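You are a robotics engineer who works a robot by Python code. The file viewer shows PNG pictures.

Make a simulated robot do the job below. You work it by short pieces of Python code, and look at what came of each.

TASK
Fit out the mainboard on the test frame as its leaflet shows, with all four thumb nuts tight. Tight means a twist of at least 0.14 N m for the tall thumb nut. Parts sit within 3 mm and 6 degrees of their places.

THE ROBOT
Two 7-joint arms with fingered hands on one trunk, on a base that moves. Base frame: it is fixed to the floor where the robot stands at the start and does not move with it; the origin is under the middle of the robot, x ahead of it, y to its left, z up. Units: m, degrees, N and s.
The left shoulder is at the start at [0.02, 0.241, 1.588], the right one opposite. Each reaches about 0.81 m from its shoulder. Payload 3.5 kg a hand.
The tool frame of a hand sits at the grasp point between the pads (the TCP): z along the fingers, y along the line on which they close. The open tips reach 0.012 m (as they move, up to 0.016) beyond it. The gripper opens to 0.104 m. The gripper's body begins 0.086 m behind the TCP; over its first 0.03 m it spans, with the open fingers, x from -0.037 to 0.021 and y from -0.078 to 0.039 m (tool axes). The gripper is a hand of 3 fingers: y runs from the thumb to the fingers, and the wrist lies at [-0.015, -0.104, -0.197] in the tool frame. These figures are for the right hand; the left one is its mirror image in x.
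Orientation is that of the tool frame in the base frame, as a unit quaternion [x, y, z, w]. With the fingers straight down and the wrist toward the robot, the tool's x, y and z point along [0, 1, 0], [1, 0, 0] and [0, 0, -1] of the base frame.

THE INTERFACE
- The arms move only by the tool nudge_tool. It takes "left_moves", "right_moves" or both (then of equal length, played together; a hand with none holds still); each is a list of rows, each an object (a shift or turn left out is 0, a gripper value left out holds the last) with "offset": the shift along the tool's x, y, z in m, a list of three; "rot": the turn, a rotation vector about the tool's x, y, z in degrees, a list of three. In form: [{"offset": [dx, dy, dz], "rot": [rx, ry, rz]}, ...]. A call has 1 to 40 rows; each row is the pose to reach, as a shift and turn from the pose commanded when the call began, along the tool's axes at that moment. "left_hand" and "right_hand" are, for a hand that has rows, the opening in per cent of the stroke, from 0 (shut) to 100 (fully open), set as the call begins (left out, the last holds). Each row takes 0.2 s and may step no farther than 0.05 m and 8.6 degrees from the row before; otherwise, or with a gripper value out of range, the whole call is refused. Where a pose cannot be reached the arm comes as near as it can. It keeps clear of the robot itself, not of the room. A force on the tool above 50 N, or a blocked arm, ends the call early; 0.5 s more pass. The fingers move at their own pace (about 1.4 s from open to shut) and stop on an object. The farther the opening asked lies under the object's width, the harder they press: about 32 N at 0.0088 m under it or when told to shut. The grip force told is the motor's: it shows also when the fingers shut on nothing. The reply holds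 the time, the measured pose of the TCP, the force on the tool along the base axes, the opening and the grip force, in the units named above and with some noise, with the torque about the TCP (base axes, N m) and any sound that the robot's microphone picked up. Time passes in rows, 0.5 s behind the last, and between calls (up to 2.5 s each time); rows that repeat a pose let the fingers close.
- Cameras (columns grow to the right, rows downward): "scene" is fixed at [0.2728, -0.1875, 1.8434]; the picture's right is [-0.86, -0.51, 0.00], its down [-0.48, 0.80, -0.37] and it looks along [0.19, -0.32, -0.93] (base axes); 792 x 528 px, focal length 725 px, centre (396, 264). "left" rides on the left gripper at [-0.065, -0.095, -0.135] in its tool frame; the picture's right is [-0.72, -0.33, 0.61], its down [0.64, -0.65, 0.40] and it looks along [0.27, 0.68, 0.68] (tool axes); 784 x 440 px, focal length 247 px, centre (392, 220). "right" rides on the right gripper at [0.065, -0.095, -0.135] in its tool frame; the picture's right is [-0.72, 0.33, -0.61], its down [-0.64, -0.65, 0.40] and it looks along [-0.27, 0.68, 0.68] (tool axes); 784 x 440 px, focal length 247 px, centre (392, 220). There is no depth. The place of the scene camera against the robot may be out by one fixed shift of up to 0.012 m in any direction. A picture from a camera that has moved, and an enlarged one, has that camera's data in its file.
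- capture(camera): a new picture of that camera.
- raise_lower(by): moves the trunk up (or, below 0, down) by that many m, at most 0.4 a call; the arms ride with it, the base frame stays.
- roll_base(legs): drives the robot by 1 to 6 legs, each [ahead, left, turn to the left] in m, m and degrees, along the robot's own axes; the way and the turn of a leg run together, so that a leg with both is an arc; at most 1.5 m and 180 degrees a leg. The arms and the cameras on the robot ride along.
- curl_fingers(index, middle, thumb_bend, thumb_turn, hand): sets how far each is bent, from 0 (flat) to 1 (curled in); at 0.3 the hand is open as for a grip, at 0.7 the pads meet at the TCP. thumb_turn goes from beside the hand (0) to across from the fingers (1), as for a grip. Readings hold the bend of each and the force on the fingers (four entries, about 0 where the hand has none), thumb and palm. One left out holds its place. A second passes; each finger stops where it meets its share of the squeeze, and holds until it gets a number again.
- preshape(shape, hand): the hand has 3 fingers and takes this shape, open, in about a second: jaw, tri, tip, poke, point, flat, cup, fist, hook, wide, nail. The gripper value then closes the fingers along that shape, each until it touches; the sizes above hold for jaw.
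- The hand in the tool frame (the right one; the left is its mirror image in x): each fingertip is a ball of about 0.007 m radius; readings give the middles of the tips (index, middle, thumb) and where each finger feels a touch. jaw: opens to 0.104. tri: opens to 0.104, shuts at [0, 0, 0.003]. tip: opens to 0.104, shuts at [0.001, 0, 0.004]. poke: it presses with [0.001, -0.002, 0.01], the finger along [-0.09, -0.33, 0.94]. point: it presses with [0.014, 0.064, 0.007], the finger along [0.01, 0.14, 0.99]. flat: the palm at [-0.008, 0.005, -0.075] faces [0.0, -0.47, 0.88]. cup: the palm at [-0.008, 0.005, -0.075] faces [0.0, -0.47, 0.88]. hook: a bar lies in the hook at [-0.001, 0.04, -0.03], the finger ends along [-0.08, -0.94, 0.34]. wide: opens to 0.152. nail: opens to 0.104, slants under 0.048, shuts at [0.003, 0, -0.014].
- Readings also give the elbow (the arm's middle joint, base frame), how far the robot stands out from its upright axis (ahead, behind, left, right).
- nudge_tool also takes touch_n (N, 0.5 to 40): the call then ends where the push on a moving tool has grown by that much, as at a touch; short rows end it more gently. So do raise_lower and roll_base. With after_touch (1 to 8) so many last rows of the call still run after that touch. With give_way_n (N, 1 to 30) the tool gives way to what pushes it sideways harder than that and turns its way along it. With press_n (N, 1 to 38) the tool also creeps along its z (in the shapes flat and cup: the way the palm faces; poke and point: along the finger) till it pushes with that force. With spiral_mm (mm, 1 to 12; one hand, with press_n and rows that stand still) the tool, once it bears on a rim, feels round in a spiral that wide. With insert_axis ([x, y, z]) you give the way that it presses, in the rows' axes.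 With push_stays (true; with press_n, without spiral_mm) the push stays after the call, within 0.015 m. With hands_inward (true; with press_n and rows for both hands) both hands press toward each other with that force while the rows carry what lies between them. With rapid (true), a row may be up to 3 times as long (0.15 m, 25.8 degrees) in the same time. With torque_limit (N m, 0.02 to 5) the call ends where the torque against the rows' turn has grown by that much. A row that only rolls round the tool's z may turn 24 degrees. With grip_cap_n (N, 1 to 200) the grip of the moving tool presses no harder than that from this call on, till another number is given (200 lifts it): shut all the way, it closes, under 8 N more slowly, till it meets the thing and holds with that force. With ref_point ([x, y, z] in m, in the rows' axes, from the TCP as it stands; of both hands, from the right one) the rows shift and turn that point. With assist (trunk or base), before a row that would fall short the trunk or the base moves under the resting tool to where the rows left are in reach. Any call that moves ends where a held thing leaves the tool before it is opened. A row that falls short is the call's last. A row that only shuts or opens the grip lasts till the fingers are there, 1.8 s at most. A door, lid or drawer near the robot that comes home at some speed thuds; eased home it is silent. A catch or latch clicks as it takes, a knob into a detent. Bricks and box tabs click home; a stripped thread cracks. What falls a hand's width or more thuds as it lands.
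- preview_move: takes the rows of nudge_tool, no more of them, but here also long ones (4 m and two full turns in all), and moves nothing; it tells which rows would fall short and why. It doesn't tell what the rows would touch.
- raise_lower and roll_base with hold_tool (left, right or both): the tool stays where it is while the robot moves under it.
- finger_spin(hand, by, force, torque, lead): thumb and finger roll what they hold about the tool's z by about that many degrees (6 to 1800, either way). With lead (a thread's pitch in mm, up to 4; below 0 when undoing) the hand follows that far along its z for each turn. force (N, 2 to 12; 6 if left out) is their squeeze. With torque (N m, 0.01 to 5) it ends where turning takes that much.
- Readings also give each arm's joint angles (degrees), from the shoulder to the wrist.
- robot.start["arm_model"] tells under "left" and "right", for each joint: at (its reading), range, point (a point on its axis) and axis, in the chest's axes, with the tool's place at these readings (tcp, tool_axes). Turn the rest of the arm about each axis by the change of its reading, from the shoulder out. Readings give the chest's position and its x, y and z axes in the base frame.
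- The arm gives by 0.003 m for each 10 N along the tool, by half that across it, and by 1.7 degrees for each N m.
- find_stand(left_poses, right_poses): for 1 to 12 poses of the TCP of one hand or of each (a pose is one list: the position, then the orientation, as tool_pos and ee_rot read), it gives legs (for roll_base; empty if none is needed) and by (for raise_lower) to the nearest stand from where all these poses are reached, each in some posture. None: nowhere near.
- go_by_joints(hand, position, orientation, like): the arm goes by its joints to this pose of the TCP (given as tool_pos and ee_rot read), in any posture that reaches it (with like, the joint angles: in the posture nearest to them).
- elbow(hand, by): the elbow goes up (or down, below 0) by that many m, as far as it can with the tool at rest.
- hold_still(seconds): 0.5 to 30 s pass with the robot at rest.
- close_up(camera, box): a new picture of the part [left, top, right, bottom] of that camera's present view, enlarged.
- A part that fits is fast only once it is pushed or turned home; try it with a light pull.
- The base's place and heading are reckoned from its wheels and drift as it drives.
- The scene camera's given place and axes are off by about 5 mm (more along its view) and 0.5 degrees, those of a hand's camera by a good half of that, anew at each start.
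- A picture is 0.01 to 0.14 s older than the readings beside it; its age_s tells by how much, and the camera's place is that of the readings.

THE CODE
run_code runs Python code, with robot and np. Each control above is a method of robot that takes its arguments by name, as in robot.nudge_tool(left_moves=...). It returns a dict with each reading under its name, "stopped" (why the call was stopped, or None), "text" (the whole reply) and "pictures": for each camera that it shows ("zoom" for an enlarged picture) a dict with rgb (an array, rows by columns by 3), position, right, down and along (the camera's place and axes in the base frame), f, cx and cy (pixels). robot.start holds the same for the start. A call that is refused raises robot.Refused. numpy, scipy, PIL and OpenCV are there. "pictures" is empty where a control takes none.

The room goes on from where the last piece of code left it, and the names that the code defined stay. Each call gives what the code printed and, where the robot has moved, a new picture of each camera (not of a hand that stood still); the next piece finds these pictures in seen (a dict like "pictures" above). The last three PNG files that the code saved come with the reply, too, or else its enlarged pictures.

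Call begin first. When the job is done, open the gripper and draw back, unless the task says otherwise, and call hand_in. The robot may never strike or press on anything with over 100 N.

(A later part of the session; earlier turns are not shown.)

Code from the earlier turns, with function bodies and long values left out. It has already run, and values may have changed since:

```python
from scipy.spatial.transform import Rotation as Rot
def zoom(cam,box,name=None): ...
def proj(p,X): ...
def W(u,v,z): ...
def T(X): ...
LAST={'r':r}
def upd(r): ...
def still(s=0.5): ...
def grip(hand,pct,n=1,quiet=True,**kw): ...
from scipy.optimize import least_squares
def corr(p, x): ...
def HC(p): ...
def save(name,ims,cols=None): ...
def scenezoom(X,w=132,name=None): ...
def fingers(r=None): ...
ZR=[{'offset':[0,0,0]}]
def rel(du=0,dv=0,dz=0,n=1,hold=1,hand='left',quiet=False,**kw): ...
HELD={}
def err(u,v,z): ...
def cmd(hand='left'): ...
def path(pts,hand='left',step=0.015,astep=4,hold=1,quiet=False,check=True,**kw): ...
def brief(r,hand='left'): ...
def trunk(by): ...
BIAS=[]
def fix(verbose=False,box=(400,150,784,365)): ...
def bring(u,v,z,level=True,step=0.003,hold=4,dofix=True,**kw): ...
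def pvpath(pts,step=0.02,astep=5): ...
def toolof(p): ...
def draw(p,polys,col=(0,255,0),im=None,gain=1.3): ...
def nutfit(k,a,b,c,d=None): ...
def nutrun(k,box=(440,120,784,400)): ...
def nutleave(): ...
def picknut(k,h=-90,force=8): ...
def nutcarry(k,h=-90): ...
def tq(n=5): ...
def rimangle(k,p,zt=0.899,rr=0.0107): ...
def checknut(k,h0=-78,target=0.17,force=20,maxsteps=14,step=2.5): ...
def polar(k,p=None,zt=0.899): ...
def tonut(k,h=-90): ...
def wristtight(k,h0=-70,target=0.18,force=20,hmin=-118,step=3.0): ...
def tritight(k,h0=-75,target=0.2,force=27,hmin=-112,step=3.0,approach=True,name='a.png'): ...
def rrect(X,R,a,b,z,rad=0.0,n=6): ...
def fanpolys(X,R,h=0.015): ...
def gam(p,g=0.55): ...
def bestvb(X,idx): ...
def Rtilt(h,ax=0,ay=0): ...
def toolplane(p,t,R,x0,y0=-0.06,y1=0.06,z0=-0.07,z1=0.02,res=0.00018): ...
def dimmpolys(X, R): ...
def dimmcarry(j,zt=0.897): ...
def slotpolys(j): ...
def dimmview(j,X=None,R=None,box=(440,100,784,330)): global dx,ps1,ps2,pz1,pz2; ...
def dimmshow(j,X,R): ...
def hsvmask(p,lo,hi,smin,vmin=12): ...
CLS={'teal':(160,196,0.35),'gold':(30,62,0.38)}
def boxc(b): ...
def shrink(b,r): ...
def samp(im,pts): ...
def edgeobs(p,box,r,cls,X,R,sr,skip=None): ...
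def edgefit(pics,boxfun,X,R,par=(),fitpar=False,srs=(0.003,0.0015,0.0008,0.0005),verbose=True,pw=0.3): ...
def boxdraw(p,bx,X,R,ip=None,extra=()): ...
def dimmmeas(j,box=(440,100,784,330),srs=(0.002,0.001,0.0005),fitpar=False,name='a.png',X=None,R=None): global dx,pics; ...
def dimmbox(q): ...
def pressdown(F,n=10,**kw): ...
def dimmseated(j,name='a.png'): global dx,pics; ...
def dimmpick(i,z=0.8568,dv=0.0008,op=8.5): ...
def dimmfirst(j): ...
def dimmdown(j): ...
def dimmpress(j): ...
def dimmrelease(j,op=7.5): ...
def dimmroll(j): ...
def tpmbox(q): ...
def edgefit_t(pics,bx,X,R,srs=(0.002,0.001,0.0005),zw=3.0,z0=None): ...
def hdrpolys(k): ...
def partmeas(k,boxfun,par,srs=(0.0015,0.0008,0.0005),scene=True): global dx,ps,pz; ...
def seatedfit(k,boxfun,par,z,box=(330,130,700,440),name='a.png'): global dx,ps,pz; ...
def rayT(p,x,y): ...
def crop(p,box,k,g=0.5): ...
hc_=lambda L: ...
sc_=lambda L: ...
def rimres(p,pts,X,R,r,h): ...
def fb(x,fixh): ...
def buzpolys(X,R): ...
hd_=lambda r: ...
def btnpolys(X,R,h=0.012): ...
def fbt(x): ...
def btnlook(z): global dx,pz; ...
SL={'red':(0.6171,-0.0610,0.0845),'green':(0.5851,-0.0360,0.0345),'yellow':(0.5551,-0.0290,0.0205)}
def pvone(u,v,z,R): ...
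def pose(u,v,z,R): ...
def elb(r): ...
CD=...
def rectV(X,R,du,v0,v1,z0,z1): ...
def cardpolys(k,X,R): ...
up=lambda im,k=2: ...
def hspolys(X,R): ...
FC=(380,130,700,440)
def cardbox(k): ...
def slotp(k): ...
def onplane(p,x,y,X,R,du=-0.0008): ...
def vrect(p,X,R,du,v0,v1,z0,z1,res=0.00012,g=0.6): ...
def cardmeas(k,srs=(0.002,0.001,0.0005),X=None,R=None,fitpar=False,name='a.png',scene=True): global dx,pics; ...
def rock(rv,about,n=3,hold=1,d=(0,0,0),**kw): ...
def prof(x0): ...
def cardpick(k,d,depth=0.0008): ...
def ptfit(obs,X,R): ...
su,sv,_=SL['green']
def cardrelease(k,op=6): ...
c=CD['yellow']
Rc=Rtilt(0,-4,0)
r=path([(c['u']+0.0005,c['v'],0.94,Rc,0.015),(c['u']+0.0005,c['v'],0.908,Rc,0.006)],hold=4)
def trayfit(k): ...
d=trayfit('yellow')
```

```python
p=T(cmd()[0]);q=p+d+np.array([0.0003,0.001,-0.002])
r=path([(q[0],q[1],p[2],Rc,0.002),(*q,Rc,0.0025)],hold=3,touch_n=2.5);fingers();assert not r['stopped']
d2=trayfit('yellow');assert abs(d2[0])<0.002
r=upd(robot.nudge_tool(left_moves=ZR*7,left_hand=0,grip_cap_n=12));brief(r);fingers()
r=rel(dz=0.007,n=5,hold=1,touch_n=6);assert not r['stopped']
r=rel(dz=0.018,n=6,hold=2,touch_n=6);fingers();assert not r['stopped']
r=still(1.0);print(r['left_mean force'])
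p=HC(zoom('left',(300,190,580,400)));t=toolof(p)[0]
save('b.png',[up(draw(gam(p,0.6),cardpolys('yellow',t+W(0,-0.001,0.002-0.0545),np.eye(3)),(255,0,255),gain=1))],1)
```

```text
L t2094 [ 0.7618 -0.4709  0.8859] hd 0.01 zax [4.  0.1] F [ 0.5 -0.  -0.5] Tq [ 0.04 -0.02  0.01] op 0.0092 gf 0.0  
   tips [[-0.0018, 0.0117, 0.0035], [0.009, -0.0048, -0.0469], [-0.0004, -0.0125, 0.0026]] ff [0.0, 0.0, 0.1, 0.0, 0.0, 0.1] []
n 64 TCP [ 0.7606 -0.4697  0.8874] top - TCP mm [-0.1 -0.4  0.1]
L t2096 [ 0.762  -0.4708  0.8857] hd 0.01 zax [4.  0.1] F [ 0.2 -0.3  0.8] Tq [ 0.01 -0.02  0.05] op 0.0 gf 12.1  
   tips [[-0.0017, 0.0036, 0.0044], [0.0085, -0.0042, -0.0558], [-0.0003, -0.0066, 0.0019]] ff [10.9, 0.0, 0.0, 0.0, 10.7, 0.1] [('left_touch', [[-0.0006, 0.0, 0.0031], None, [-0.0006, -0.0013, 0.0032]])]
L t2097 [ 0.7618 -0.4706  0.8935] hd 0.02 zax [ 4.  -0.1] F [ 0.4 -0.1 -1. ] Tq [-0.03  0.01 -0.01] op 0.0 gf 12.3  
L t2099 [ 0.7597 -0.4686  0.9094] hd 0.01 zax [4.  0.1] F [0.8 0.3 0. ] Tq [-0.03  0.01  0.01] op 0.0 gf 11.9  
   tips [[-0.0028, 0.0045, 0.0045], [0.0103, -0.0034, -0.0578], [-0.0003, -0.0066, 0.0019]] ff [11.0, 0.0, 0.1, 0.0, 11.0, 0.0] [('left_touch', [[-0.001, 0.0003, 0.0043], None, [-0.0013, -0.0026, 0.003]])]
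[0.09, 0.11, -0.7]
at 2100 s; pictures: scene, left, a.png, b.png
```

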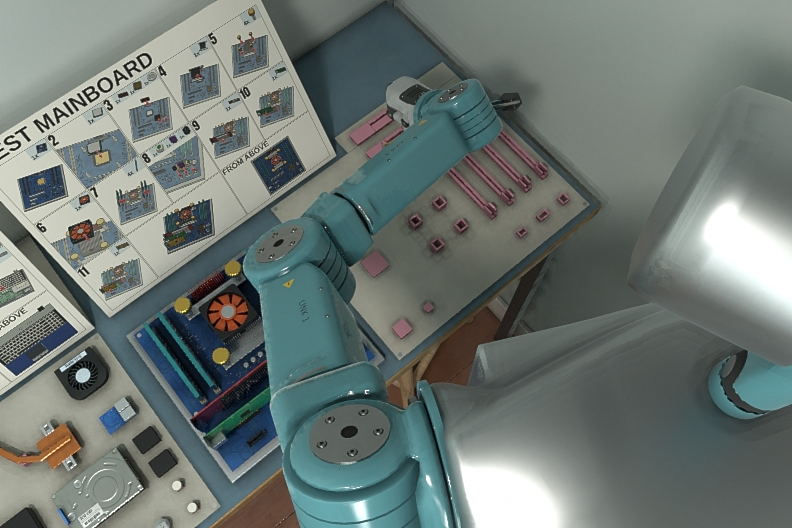

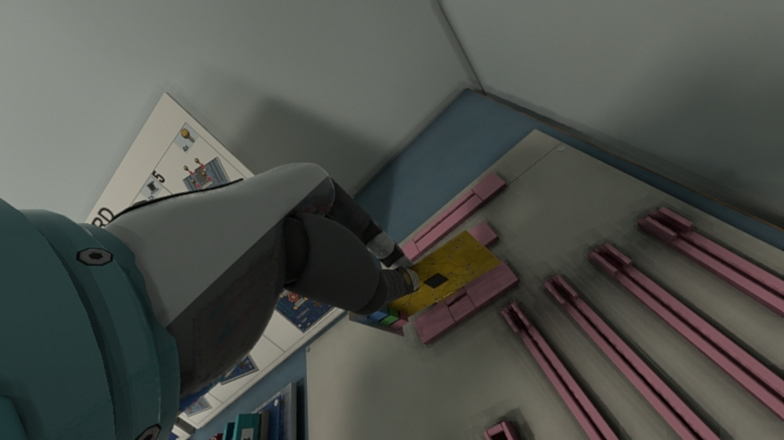

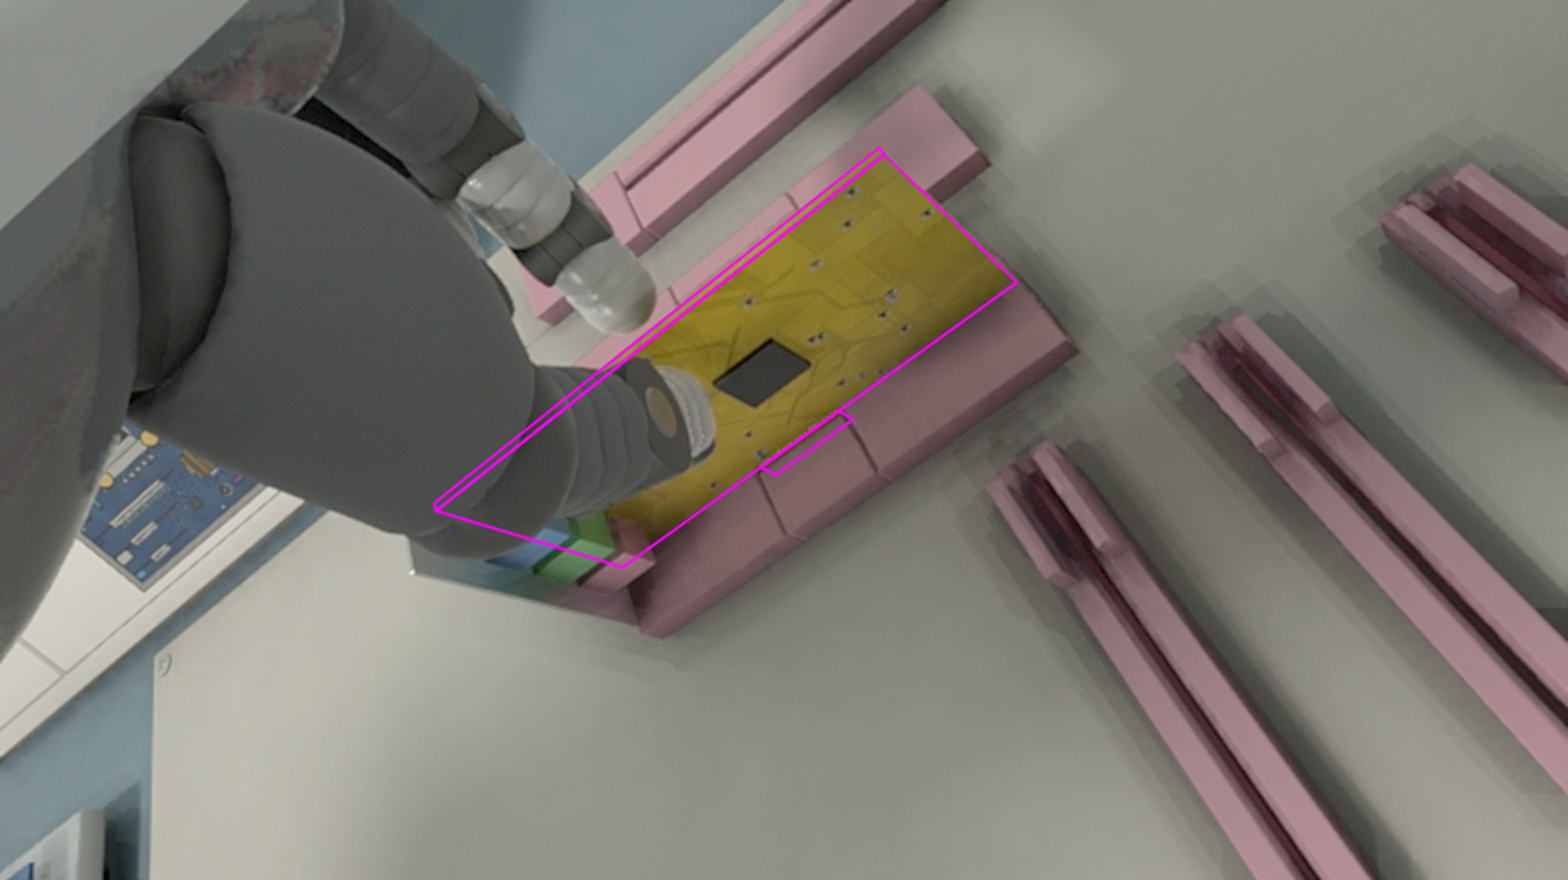

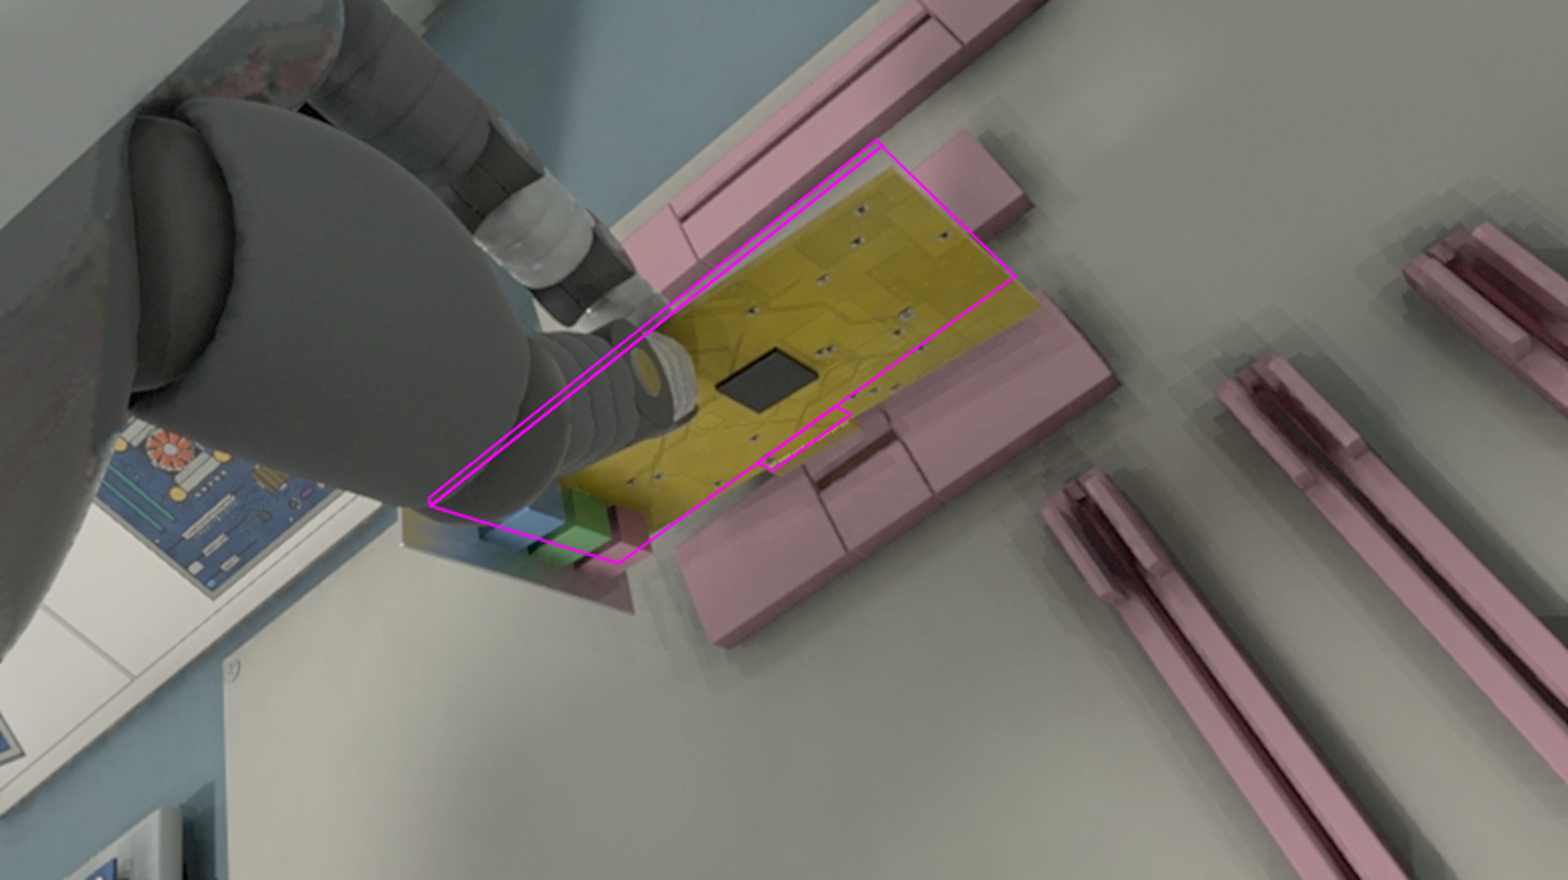

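```python
r=path([(0.76,-0.47,0.94,Rc,0.008),(0.66,-0.42,0.95,Rc,0.01)],hold=1);fingers();elb(r)
trunk(0.095)
pvpath([(0.56,-0.28,0.96,Rc),(0.55,-0.029,0.96,Rc),(0.553,-0.027,0.90,Rtilt(6,-8,2))])
r=path([(0.56,-0.28,0.96,Rc,0.012)],hold=1);fingers()
r=path([(0.55,-0.029,0.96,Rc,0.012)],hold=3);fingers();elb(r)
BIAS.clear()
dx=fix(True,FC);t,R=LAST['true'];print(T(t))
Rg=Rot.from_rotvec(np.radians(W(-1,2,-6))).as_matrix();X=t+W(-0.001,-0.001,0.001)-Rg@W(0,0,0.0545)
pH=corr(HC(zoom('left',(290,170,540,400))),dx);pS=scenezoom(X+W(0,0,0.02),170)
polys=cardpolys('yellow',X,Rg)
save('a.png',[up(draw(gam(pH,0.55),polys,(255,0,255),gain=1))],1)
save('b.png',[draw(gam(pS,0.6),polys,(255,0,255),gain=1)],1)
```

```text
L t2104 [ 0.6598 -0.4201  0.9499] hd 0.02 zax [4.1 0. ] F [ 0.1  0.3 -0.8] Tq [-0.02  0.02  0.  ] op 0.0 gf 12.7  
   tips [[-0.0028, 0.0045, 0.0045], [0.0103, -0.0034, -0.0578], [-0.0003, -0.0066, 0.0019]] ff [11.0, 0.0, 0.0, 0.0, 11.0, 0.0] [('left_touch', [[-0.0007, 0.0001, 0.0032], None, [-0.0013, -0.0024, 0.0037]])]
   elbow [ 0.5919 -0.1307  1.1034] [47.0, 17.1, -73.0, 106.7, 5.5, -108.2, 93.6] chest z 1.3126
L t2106 [ 0.6597 -0.4201  0.9494] hd 0.01 zax [3.9 0.2] F [ 1.3 -0.1 -1.2] Tq [-0.01  0.02  0.  ] op 0.0 gf 12.0  
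chest [0.1319, -0.3549, 1.4079] Relbow [ 0.1305 -0.5294  1.1037] Lelbow [ 0.5605 -0.1291  1.1805] [40.8, 15.0, -78.6, 89.8, 1.2, -92.0, 98.7]
26 every row is in reach
L t2109 [ 0.5596 -0.2778  0.9603] hd 0.08 zax [4.1 0. ] F [-0.2 -0.2 -0.1] Tq [-0.03  0.01 -0.04] op 0.0 gf 11.9  
   tips [[-0.0015, 0.0048, 0.0046], [0.0103, -0.0034, -0.0578], [-0.0005, -0.0057, 0.0019]] ff [10.8, 0.0, 0.1, 0.0, 10.8, 0.0] [('left_touch', [[-0.0013, -0.0001, 0.0035], None, [-0.0013, -0.0013, 0.003]])]
L t2114 [ 0.5489 -0.0288  0.9601] hd 0.08 zax [4.  0.1] F [ 0.3  0.2 -0.6] Tq [-0.02  0.03  0.01] op 0.0 gf 11.8  
   tips [[-0.0015, 0.0048, 0.0046], [0.0103, -0.0034, -0.0578], [-0.0005, -0.0057, 0.0019]] ff [10.8, 0.1, 0.0, 0.1, 10.7, 0.1] [('left_touch', [[-0.0006, 0.0, 0.0022], None, [-0.0014, -0.0008, 0.0026]])]
   elbow [0.5026 0.1742 1.3458] [10.8, 83.3, -93.7, 134.6, -31.6, -74.0, 131.0] chest z 1.4091
localize n 82 res 0.056 mm true-read TCP mm [-0.41 -0.23  0.75] rot [ 0.07 -0.17  0.  ]
[ 0.5491 -0.0277  0.9607]
at 2114 s; pictures: scene, right, left, a.png, b.png
```

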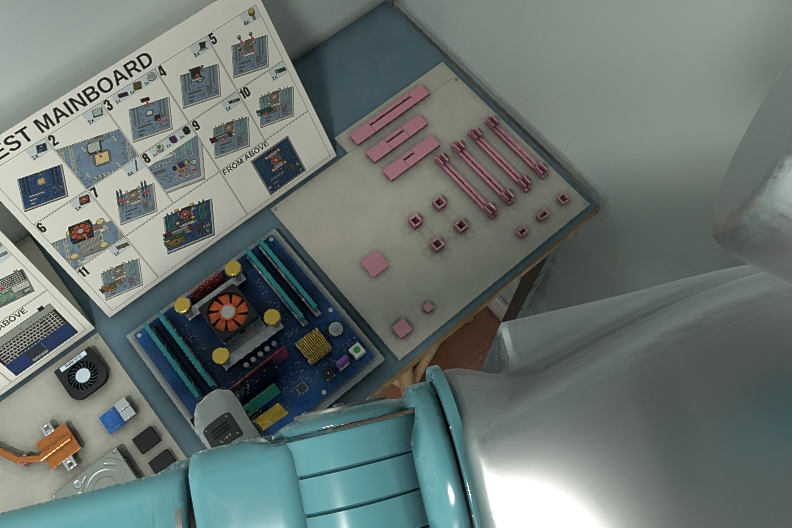

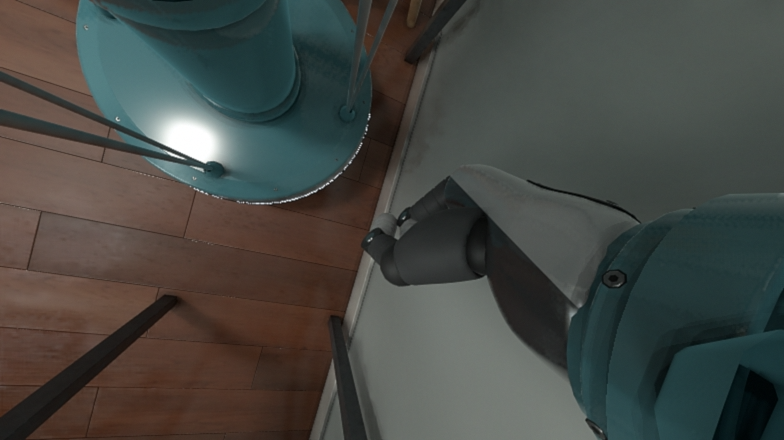

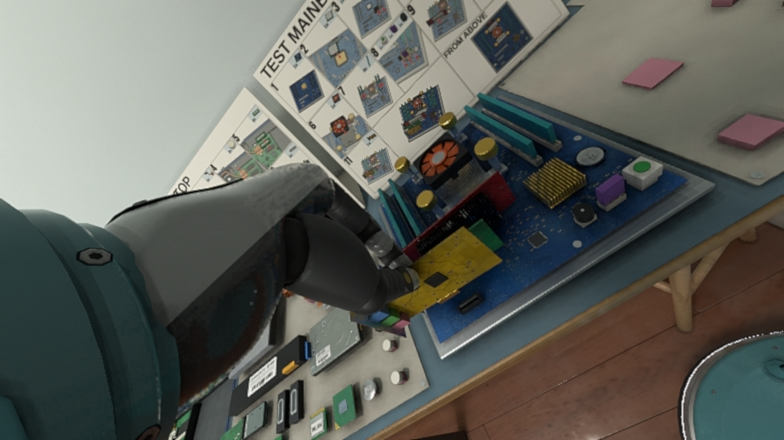

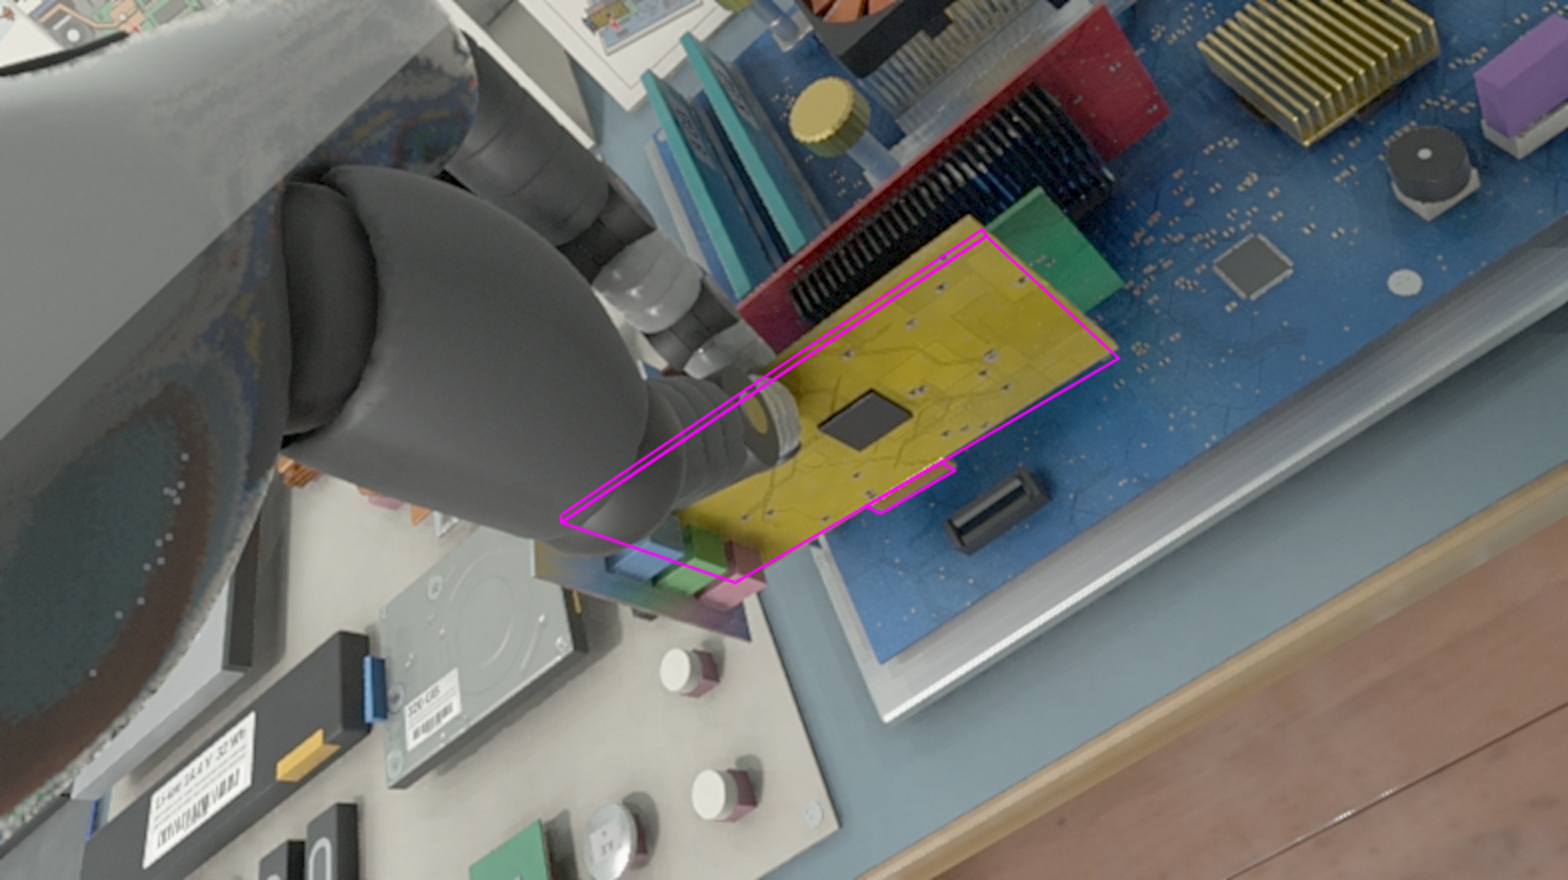

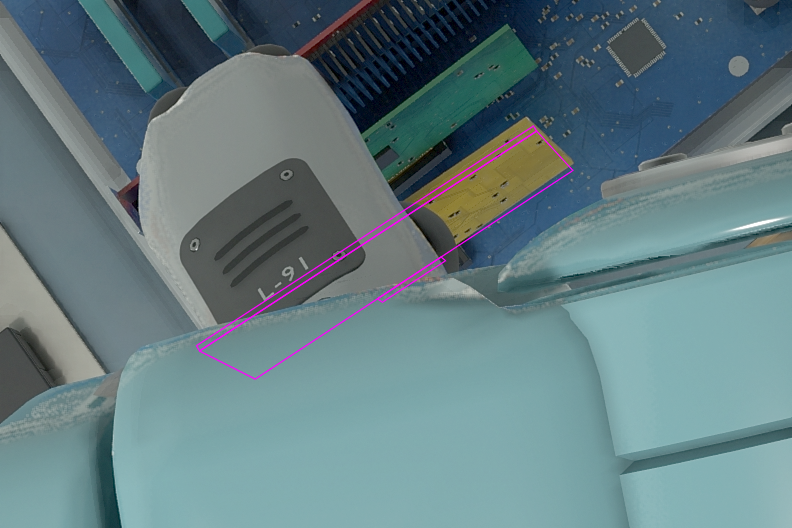

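```python
CLS['yellow']=(38,66,0.4)
obs=[(pH,(0,-0.052,0.0545),(484.5,107.5)),(pH,(-0.0008,-0.052,0),(558,175)),(pH,(-0.0008,0.010,0),(434,252)),(pH,(-0.0008,-0.010,0),(472,230)),(pS,(0,-0.052,0.0545),(528,118)),(pS,(-0.0008,-0.052,0),(573,165))]
X,R=ptfit(obs,X,Rg);print(T(X),T(Rot.from_matrix(R).as_rotvec(degrees=True)))
_cardbox=cardbox
def cardbox(k):
    if k!='yellow': return _cardbox(k)
    c=CD[k]
    def f(q):
        H,L=q;vr=c['Lt']/2+c['a']-c['L'];vl=vr+L
        sk=lambda a,b:a[1]>vl-0.002 and b[1]>vl-0.002
        return [(((-0.0008,0.0008),(vr,vl),(0,H)),0.0,k,sk,None)]
    return f
X,R=cardmeas('yellow',X=X,R=R,srs=(0.002,0.001,0.0005));print(HELD['p']*1000)
su,sv,_=SL['yellow']
r=bring(su-0.002,sv,0.89,level=True,hold=4,dofix=False,touch_n=3);fingers();elb(r)
X,R=cardmeas('yellow',srs=(0.003,0.0015,0.0006));err(su,sv,0.89)
```

```text
ptfit res [ 0.6  0.2  0.6 -0.4 -0.1  0.7 -0.9 -0.6 -0.6  0.   0.3  0. ]
[ 0.5457 -0.0304  0.9083] [-2.0177  4.4631 -4.9215]
fit [ 0.5463 -0.0307  0.9072] rot [-2.56  3.83 -5.1 ] n [139, 56, 132, 0] med res 0.025 
[-3.1358 -6.6635 53.0692]
L t2116 [ 0.552  -0.0291  0.9419] hd 4.90 zax [7.5 3.1] F [-0.3 -0.  -1. ] Tq [-0.01  0.02  0.01] op 0.0 gf 12.0  
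   tips [[-0.0015, 0.0048, 0.0046], [0.0103, -0.0034, -0.0578], [-0.0008, -0.0053, 0.0023]] ff [10.9, 0.1, 0.0, 0.1, 10.9, 0.0] [('left_touch', [[-0.0006, -0.0008, 0.0032], None, [-0.0009, -0.0015, 0.0024]])]
   elbow [0.5081 0.1606 1.3083] [13.3, 75.9, -97.1, 130.8, -30.5, -84.1, 132.5] chest z 1.409
fit [ 0.5527 -0.0297  0.8904] rot [-0.25  0.27  0.11] n [131, 57, 104, 0] med res 0.023 
  err mm [ 2.37  0.71 -0.41] deg [ 0.25 -0.27 -0.11]
at 2116 s; pictures: scene, left, a.png
```

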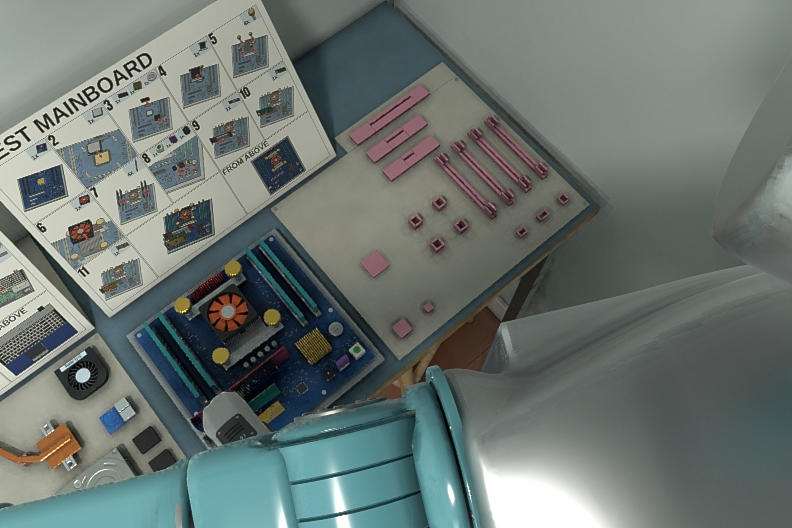

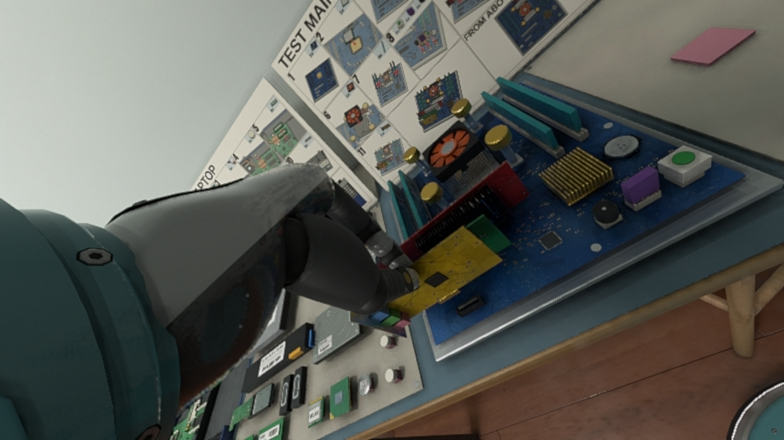

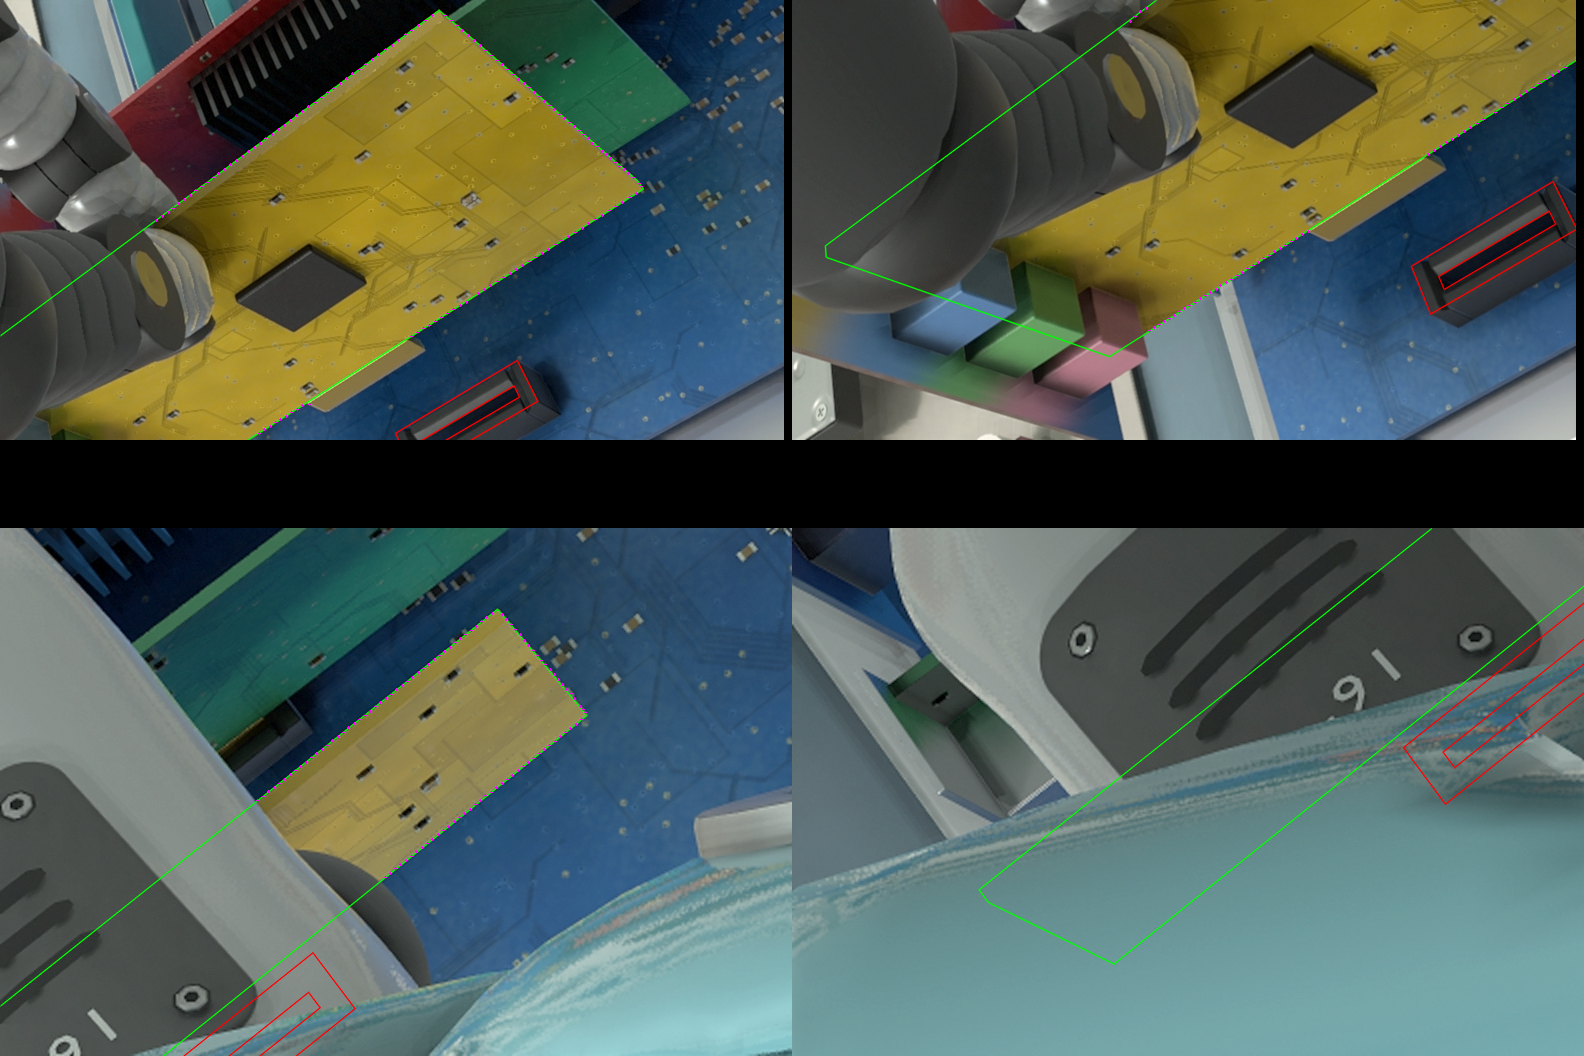

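```python
su+=0.0002
for it in range(4):
    r=bring(su,sv,0.8625,level=True,hold=4,dofix=False,touch_n=2.5);fingers()
    X,R=cardmeas('yellow',srs=(0.004,0.002,0.001,0.0005));e,ea=err(su,sv,0.8625)
    if abs(e[0])<0.0005 and abs(e[1])<0.0006 and abs(ea[2])<1 and abs(ea[0])<1: break
```

```text
L t2119 [ 0.5568 -0.0286  0.9149] hd 4.86 zax [7.8 3.5] F [ 0.2 -0.6 -0.8] Tq [-0.02  0.03 -0.04] op 0.0 gf 11.9  
   tips [[-0.0015, 0.0048, 0.0046], [0.0103, -0.0034, -0.0578], [-0.0008, -0.0053, 0.0023]] ff [10.8, 0.0, 0.0, 0.0, 10.8, 0.1] [('left_touch', [[-0.0008, -0.0005, 0.0026], None, [-0.0015, -0.0009, 0.003]])]
fit [ 0.5554 -0.0286  0.8634] rot [ 0.15 -0.05  0.27] n [131, 56, 97, 0] med res 0.024 
  err mm [-0.07 -0.41 -0.86] deg [-0.15  0.05 -0.27]
at 2119 s; pictures: scene, left, a.png
```

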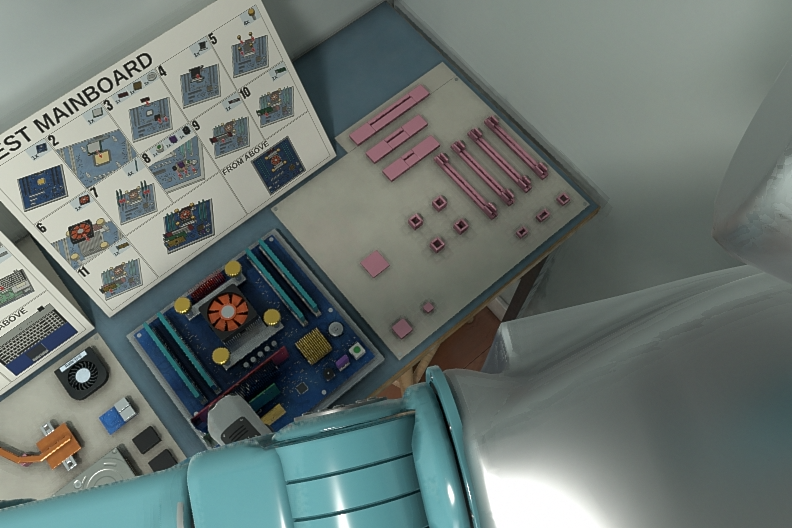

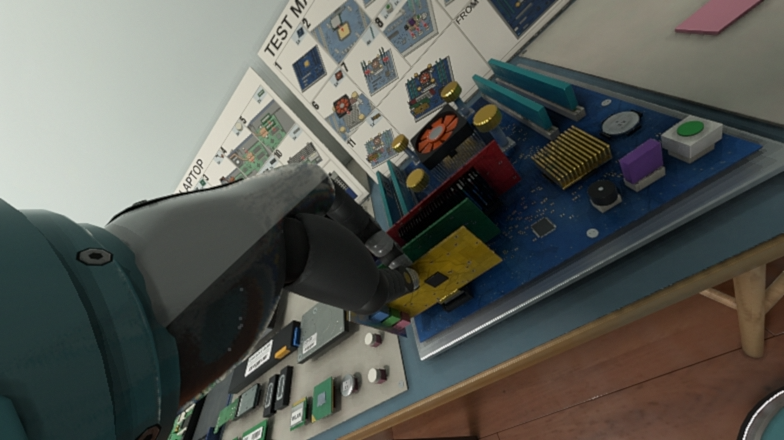

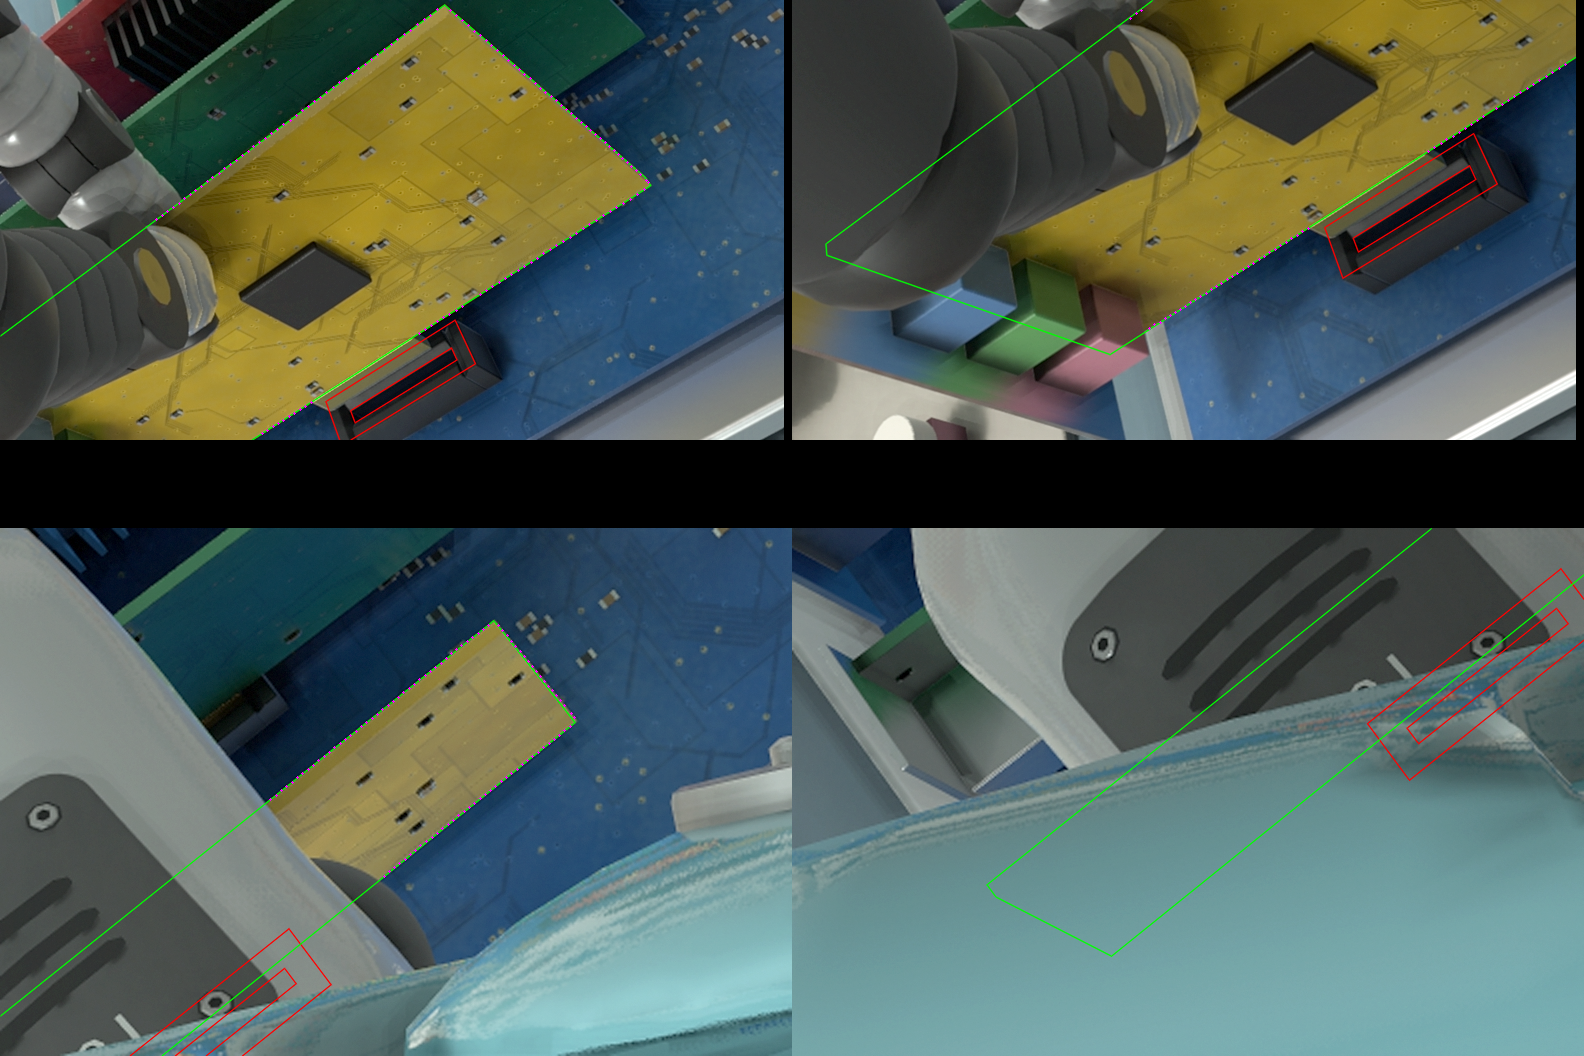

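```python
r=rel(0,-0.0003,-0.004,n=4,hold=1,touch_n=2.5)
r=pressdown(4,6);print(hd_(r))
X,R=cardmeas('yellow',srs=(0.004,0.002,0.001,0.0005));e,ea=err(su,sv,0.852);print(HELD['p']*1000)
if abs(e[0])<0.0007 and abs(e[1])<0.0007 and max(abs(ea))<2:
    r=pressdown(8,7);print(hd_(r))
    X,R=cardmeas('yellow',srs=(0.004,0.002,0.001,0.0005));e,ea=err(su,sv,0.852);print(HELD['p']*1000)
```

```text
L t2120 [ 0.5544 -0.0292  0.9117] hd 4.86 zax [7.8 3.5] F [ 0.9 -0.2 -0.1] Tq [-0.01 -0.03 -0.02] op 0.0 gf 11.9  
L t2122 [ 0.5539 -0.0292  0.9094] hd 4.86 zax [7.8 3.5] F [ 0.  -0.1  2.6] Tq [-0.02  0.    0.03] op 0.0001 gf 12.1  
   tips [[-0.0015, 0.0048, 0.0046], [0.0103, -0.0034, -0.0578], [0.0007, -0.0067, 0.002]] ff [11.2, 0.1, 0.1, 0.0, 11.1, 0.1] [('left_touch', [[-0.0014, 0.0004, 0.003], None, [-0.0011, -0.0012, 0.0021]])]
[]
fit [ 0.5554 -0.029   0.8585] rot [ 0.01 -0.17 -0.61] n [131, 55, 96, 0] med res 0.017 
  err mm [-0.06 -0.   -6.45] deg [-0.01  0.17  0.61]
[-3.329  -6.6846 52.0293]
L t2124 [ 0.5556 -0.029   0.9078] hd 4.86 zax [7.8 3.5] F [0.2 0.7 7.1] Tq [0.01 0.01 0.01] op 0.0003 gf 12.3  
   tips [[-0.0029, 0.0051, 0.0041], [0.0103, -0.0034, -0.0578], [0.0007, -0.0067, 0.002]] ff [11.1, 0.1, 0.0, 0.0, 11.0, 0.0] [('left_touch', [[-0.0018, 0.0007, 0.0032], None, [-0.0016, -0.0011, 0.0017]])]
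[]
fit [ 0.5558 -0.0289  0.8568] rot [ 0.56  0.77 -1.33] n [132, 57, 98, 0] med res 0.047 
  err mm [-0.48 -0.14 -4.81] deg [-0.56 -0.77  1.33]
[-2.833  -6.7842 52.0178]
at 2124 s; pictures: scene, left, a.png
```

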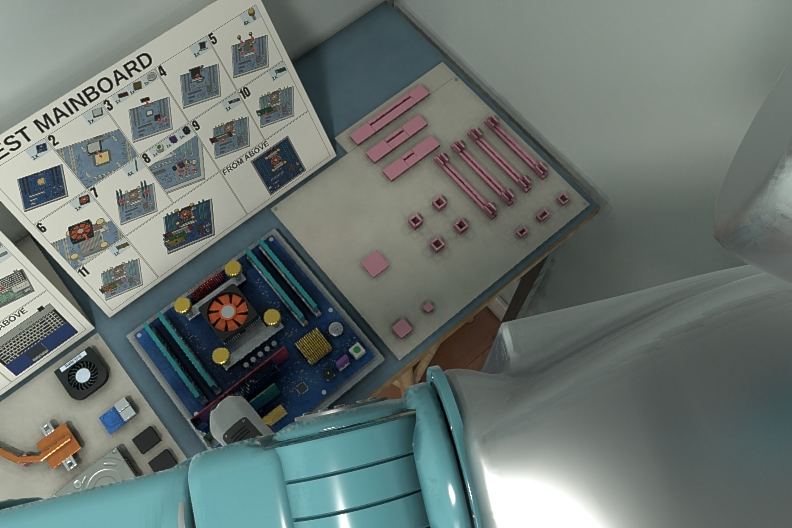

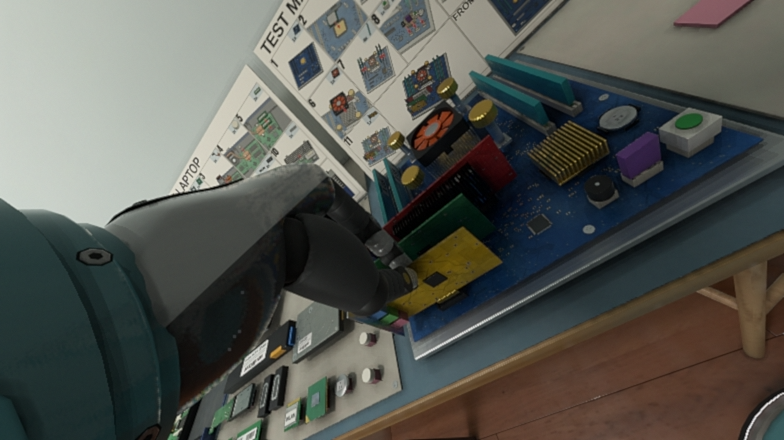

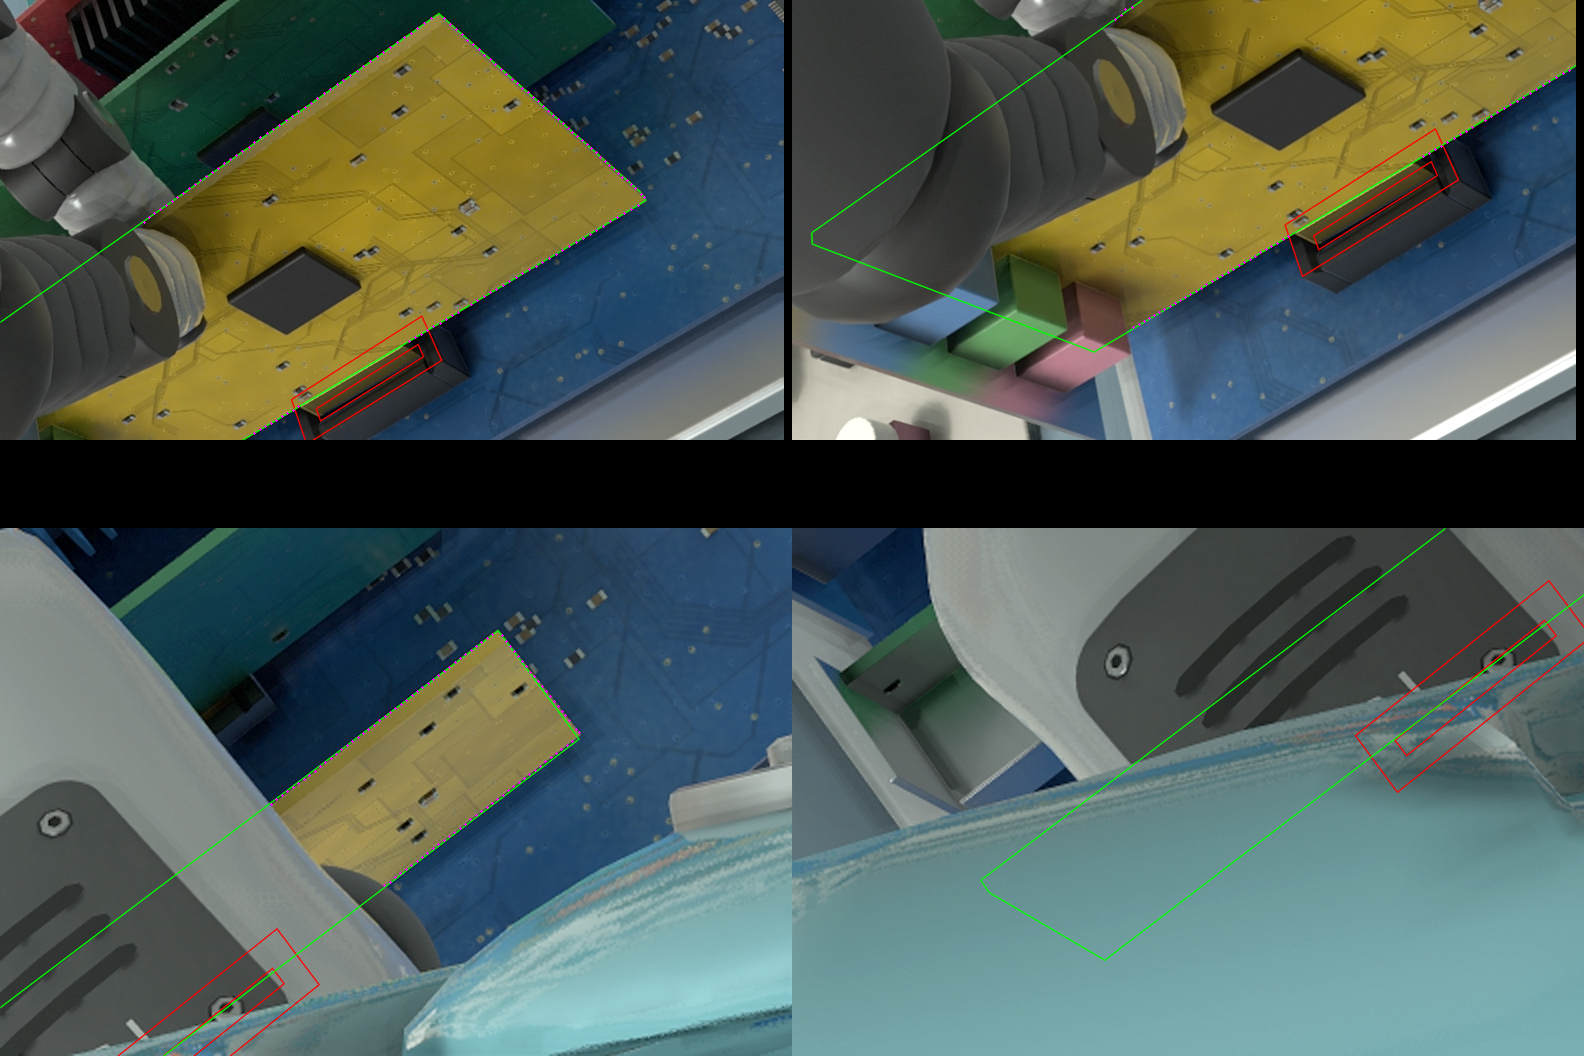

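```python
def cardstep(k,F,G):
    global X,R,e,ea
    su,sv,_=SL[k]
    r=grip('left',0,2,grip_cap_n=G)
    du=np.radians(ea[1])*0.05-0.0003;dv=-np.radians(ea[0])*0.05
    if abs(du)>0.0005 or abs(dv)>0.0005: r=rel(float(np.clip(du,-0.002,0.002)),float(np.clip(dv,-0.002,0.002)),0,n=2,hold=1)
    s1='snap' in r['text']
    r=pressdown(F,8)
    X,R=cardmeas(k,srs=(0.004,0.002,0.001,0.0005));e,ea=err(su,sv,0.852);print(HELD['p']*1000)
    return s1 or 'snap' in r['text']
s=cardstep('yellow',12,16)
if not s and max(abs(ea))<2.5: s=cardstep('yellow',16,19)
print(s)
```

```text
L t2125 [ 0.5559 -0.0283  0.9077] hd 4.86 zax [7.8 3.5] F [-0.2 -0.7  7.4] Tq [-0.03 -0.01  0.02] op 0.0 gf 16.1  
L t2127 [ 0.5539 -0.0278  0.9055] hd 4.77 zax [8.  3.5] F [-0.4 -0.1 10. ] Tq [-0.01 -0.01  0.01] op 0.0 gf 15.8  
   tips [[-0.0018, 0.0038, 0.0043], [0.0103, -0.0034, -0.0578], [0.0007, -0.0067, 0.002]] ff [16.1, 0.0, 0.0, 0.0, 15.9, 0.0] [('left_touch', [[-0.0005, 0.001, 0.0036], None, [-0.0008, -0.0009, 0.003]])]
fit [ 0.5555 -0.0289  0.8558] rot [-0.06  0.59 -1.65] n [133, 53, 97, 0] med res 0.017 
  err mm [-0.35 -0.11 -3.84] deg [ 0.06 -0.59  1.65]
[-3.0375 -7.2142 51.2509]
L t2128 [ 0.5539 -0.0276  0.9054] hd 4.77 zax [8.  3.5] F [ 0.7  0.  10.6] Tq [-0.02 -0.01 -0.03] op 0.0 gf 18.7  
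L t2130 [ 0.5545 -0.0289  0.9049] hd 4.77 zax [8.1 3.4] F [ 0.3  0.9 15.1] Tq [-0.05 -0.02  0.01] op 0.0 gf 19.3  
   tips [[-0.0018, 0.0038, 0.0043], [0.0103, -0.0034, -0.0578], [-0.0003, -0.0051, 0.0022]] ff [19.5, 0.0, 0.1, 0.0, 19.4, 0.0] [('left_touch', [[-0.0012, 0.0015, 0.0029], None, [-0.0009, -0.0004, 0.0029]])]
fit [ 0.5553 -0.0289  0.8554] rot [ 0.56  0.76 -1.46] n [135, 54, 97, 0] med res 0.025 
  err mm [-0.22 -0.06 -3.36] deg [-0.56 -0.76  1.46]
[-2.6945 -7.2745 50.6085]
False
at 2130 s; pictures: scene, a.png
```

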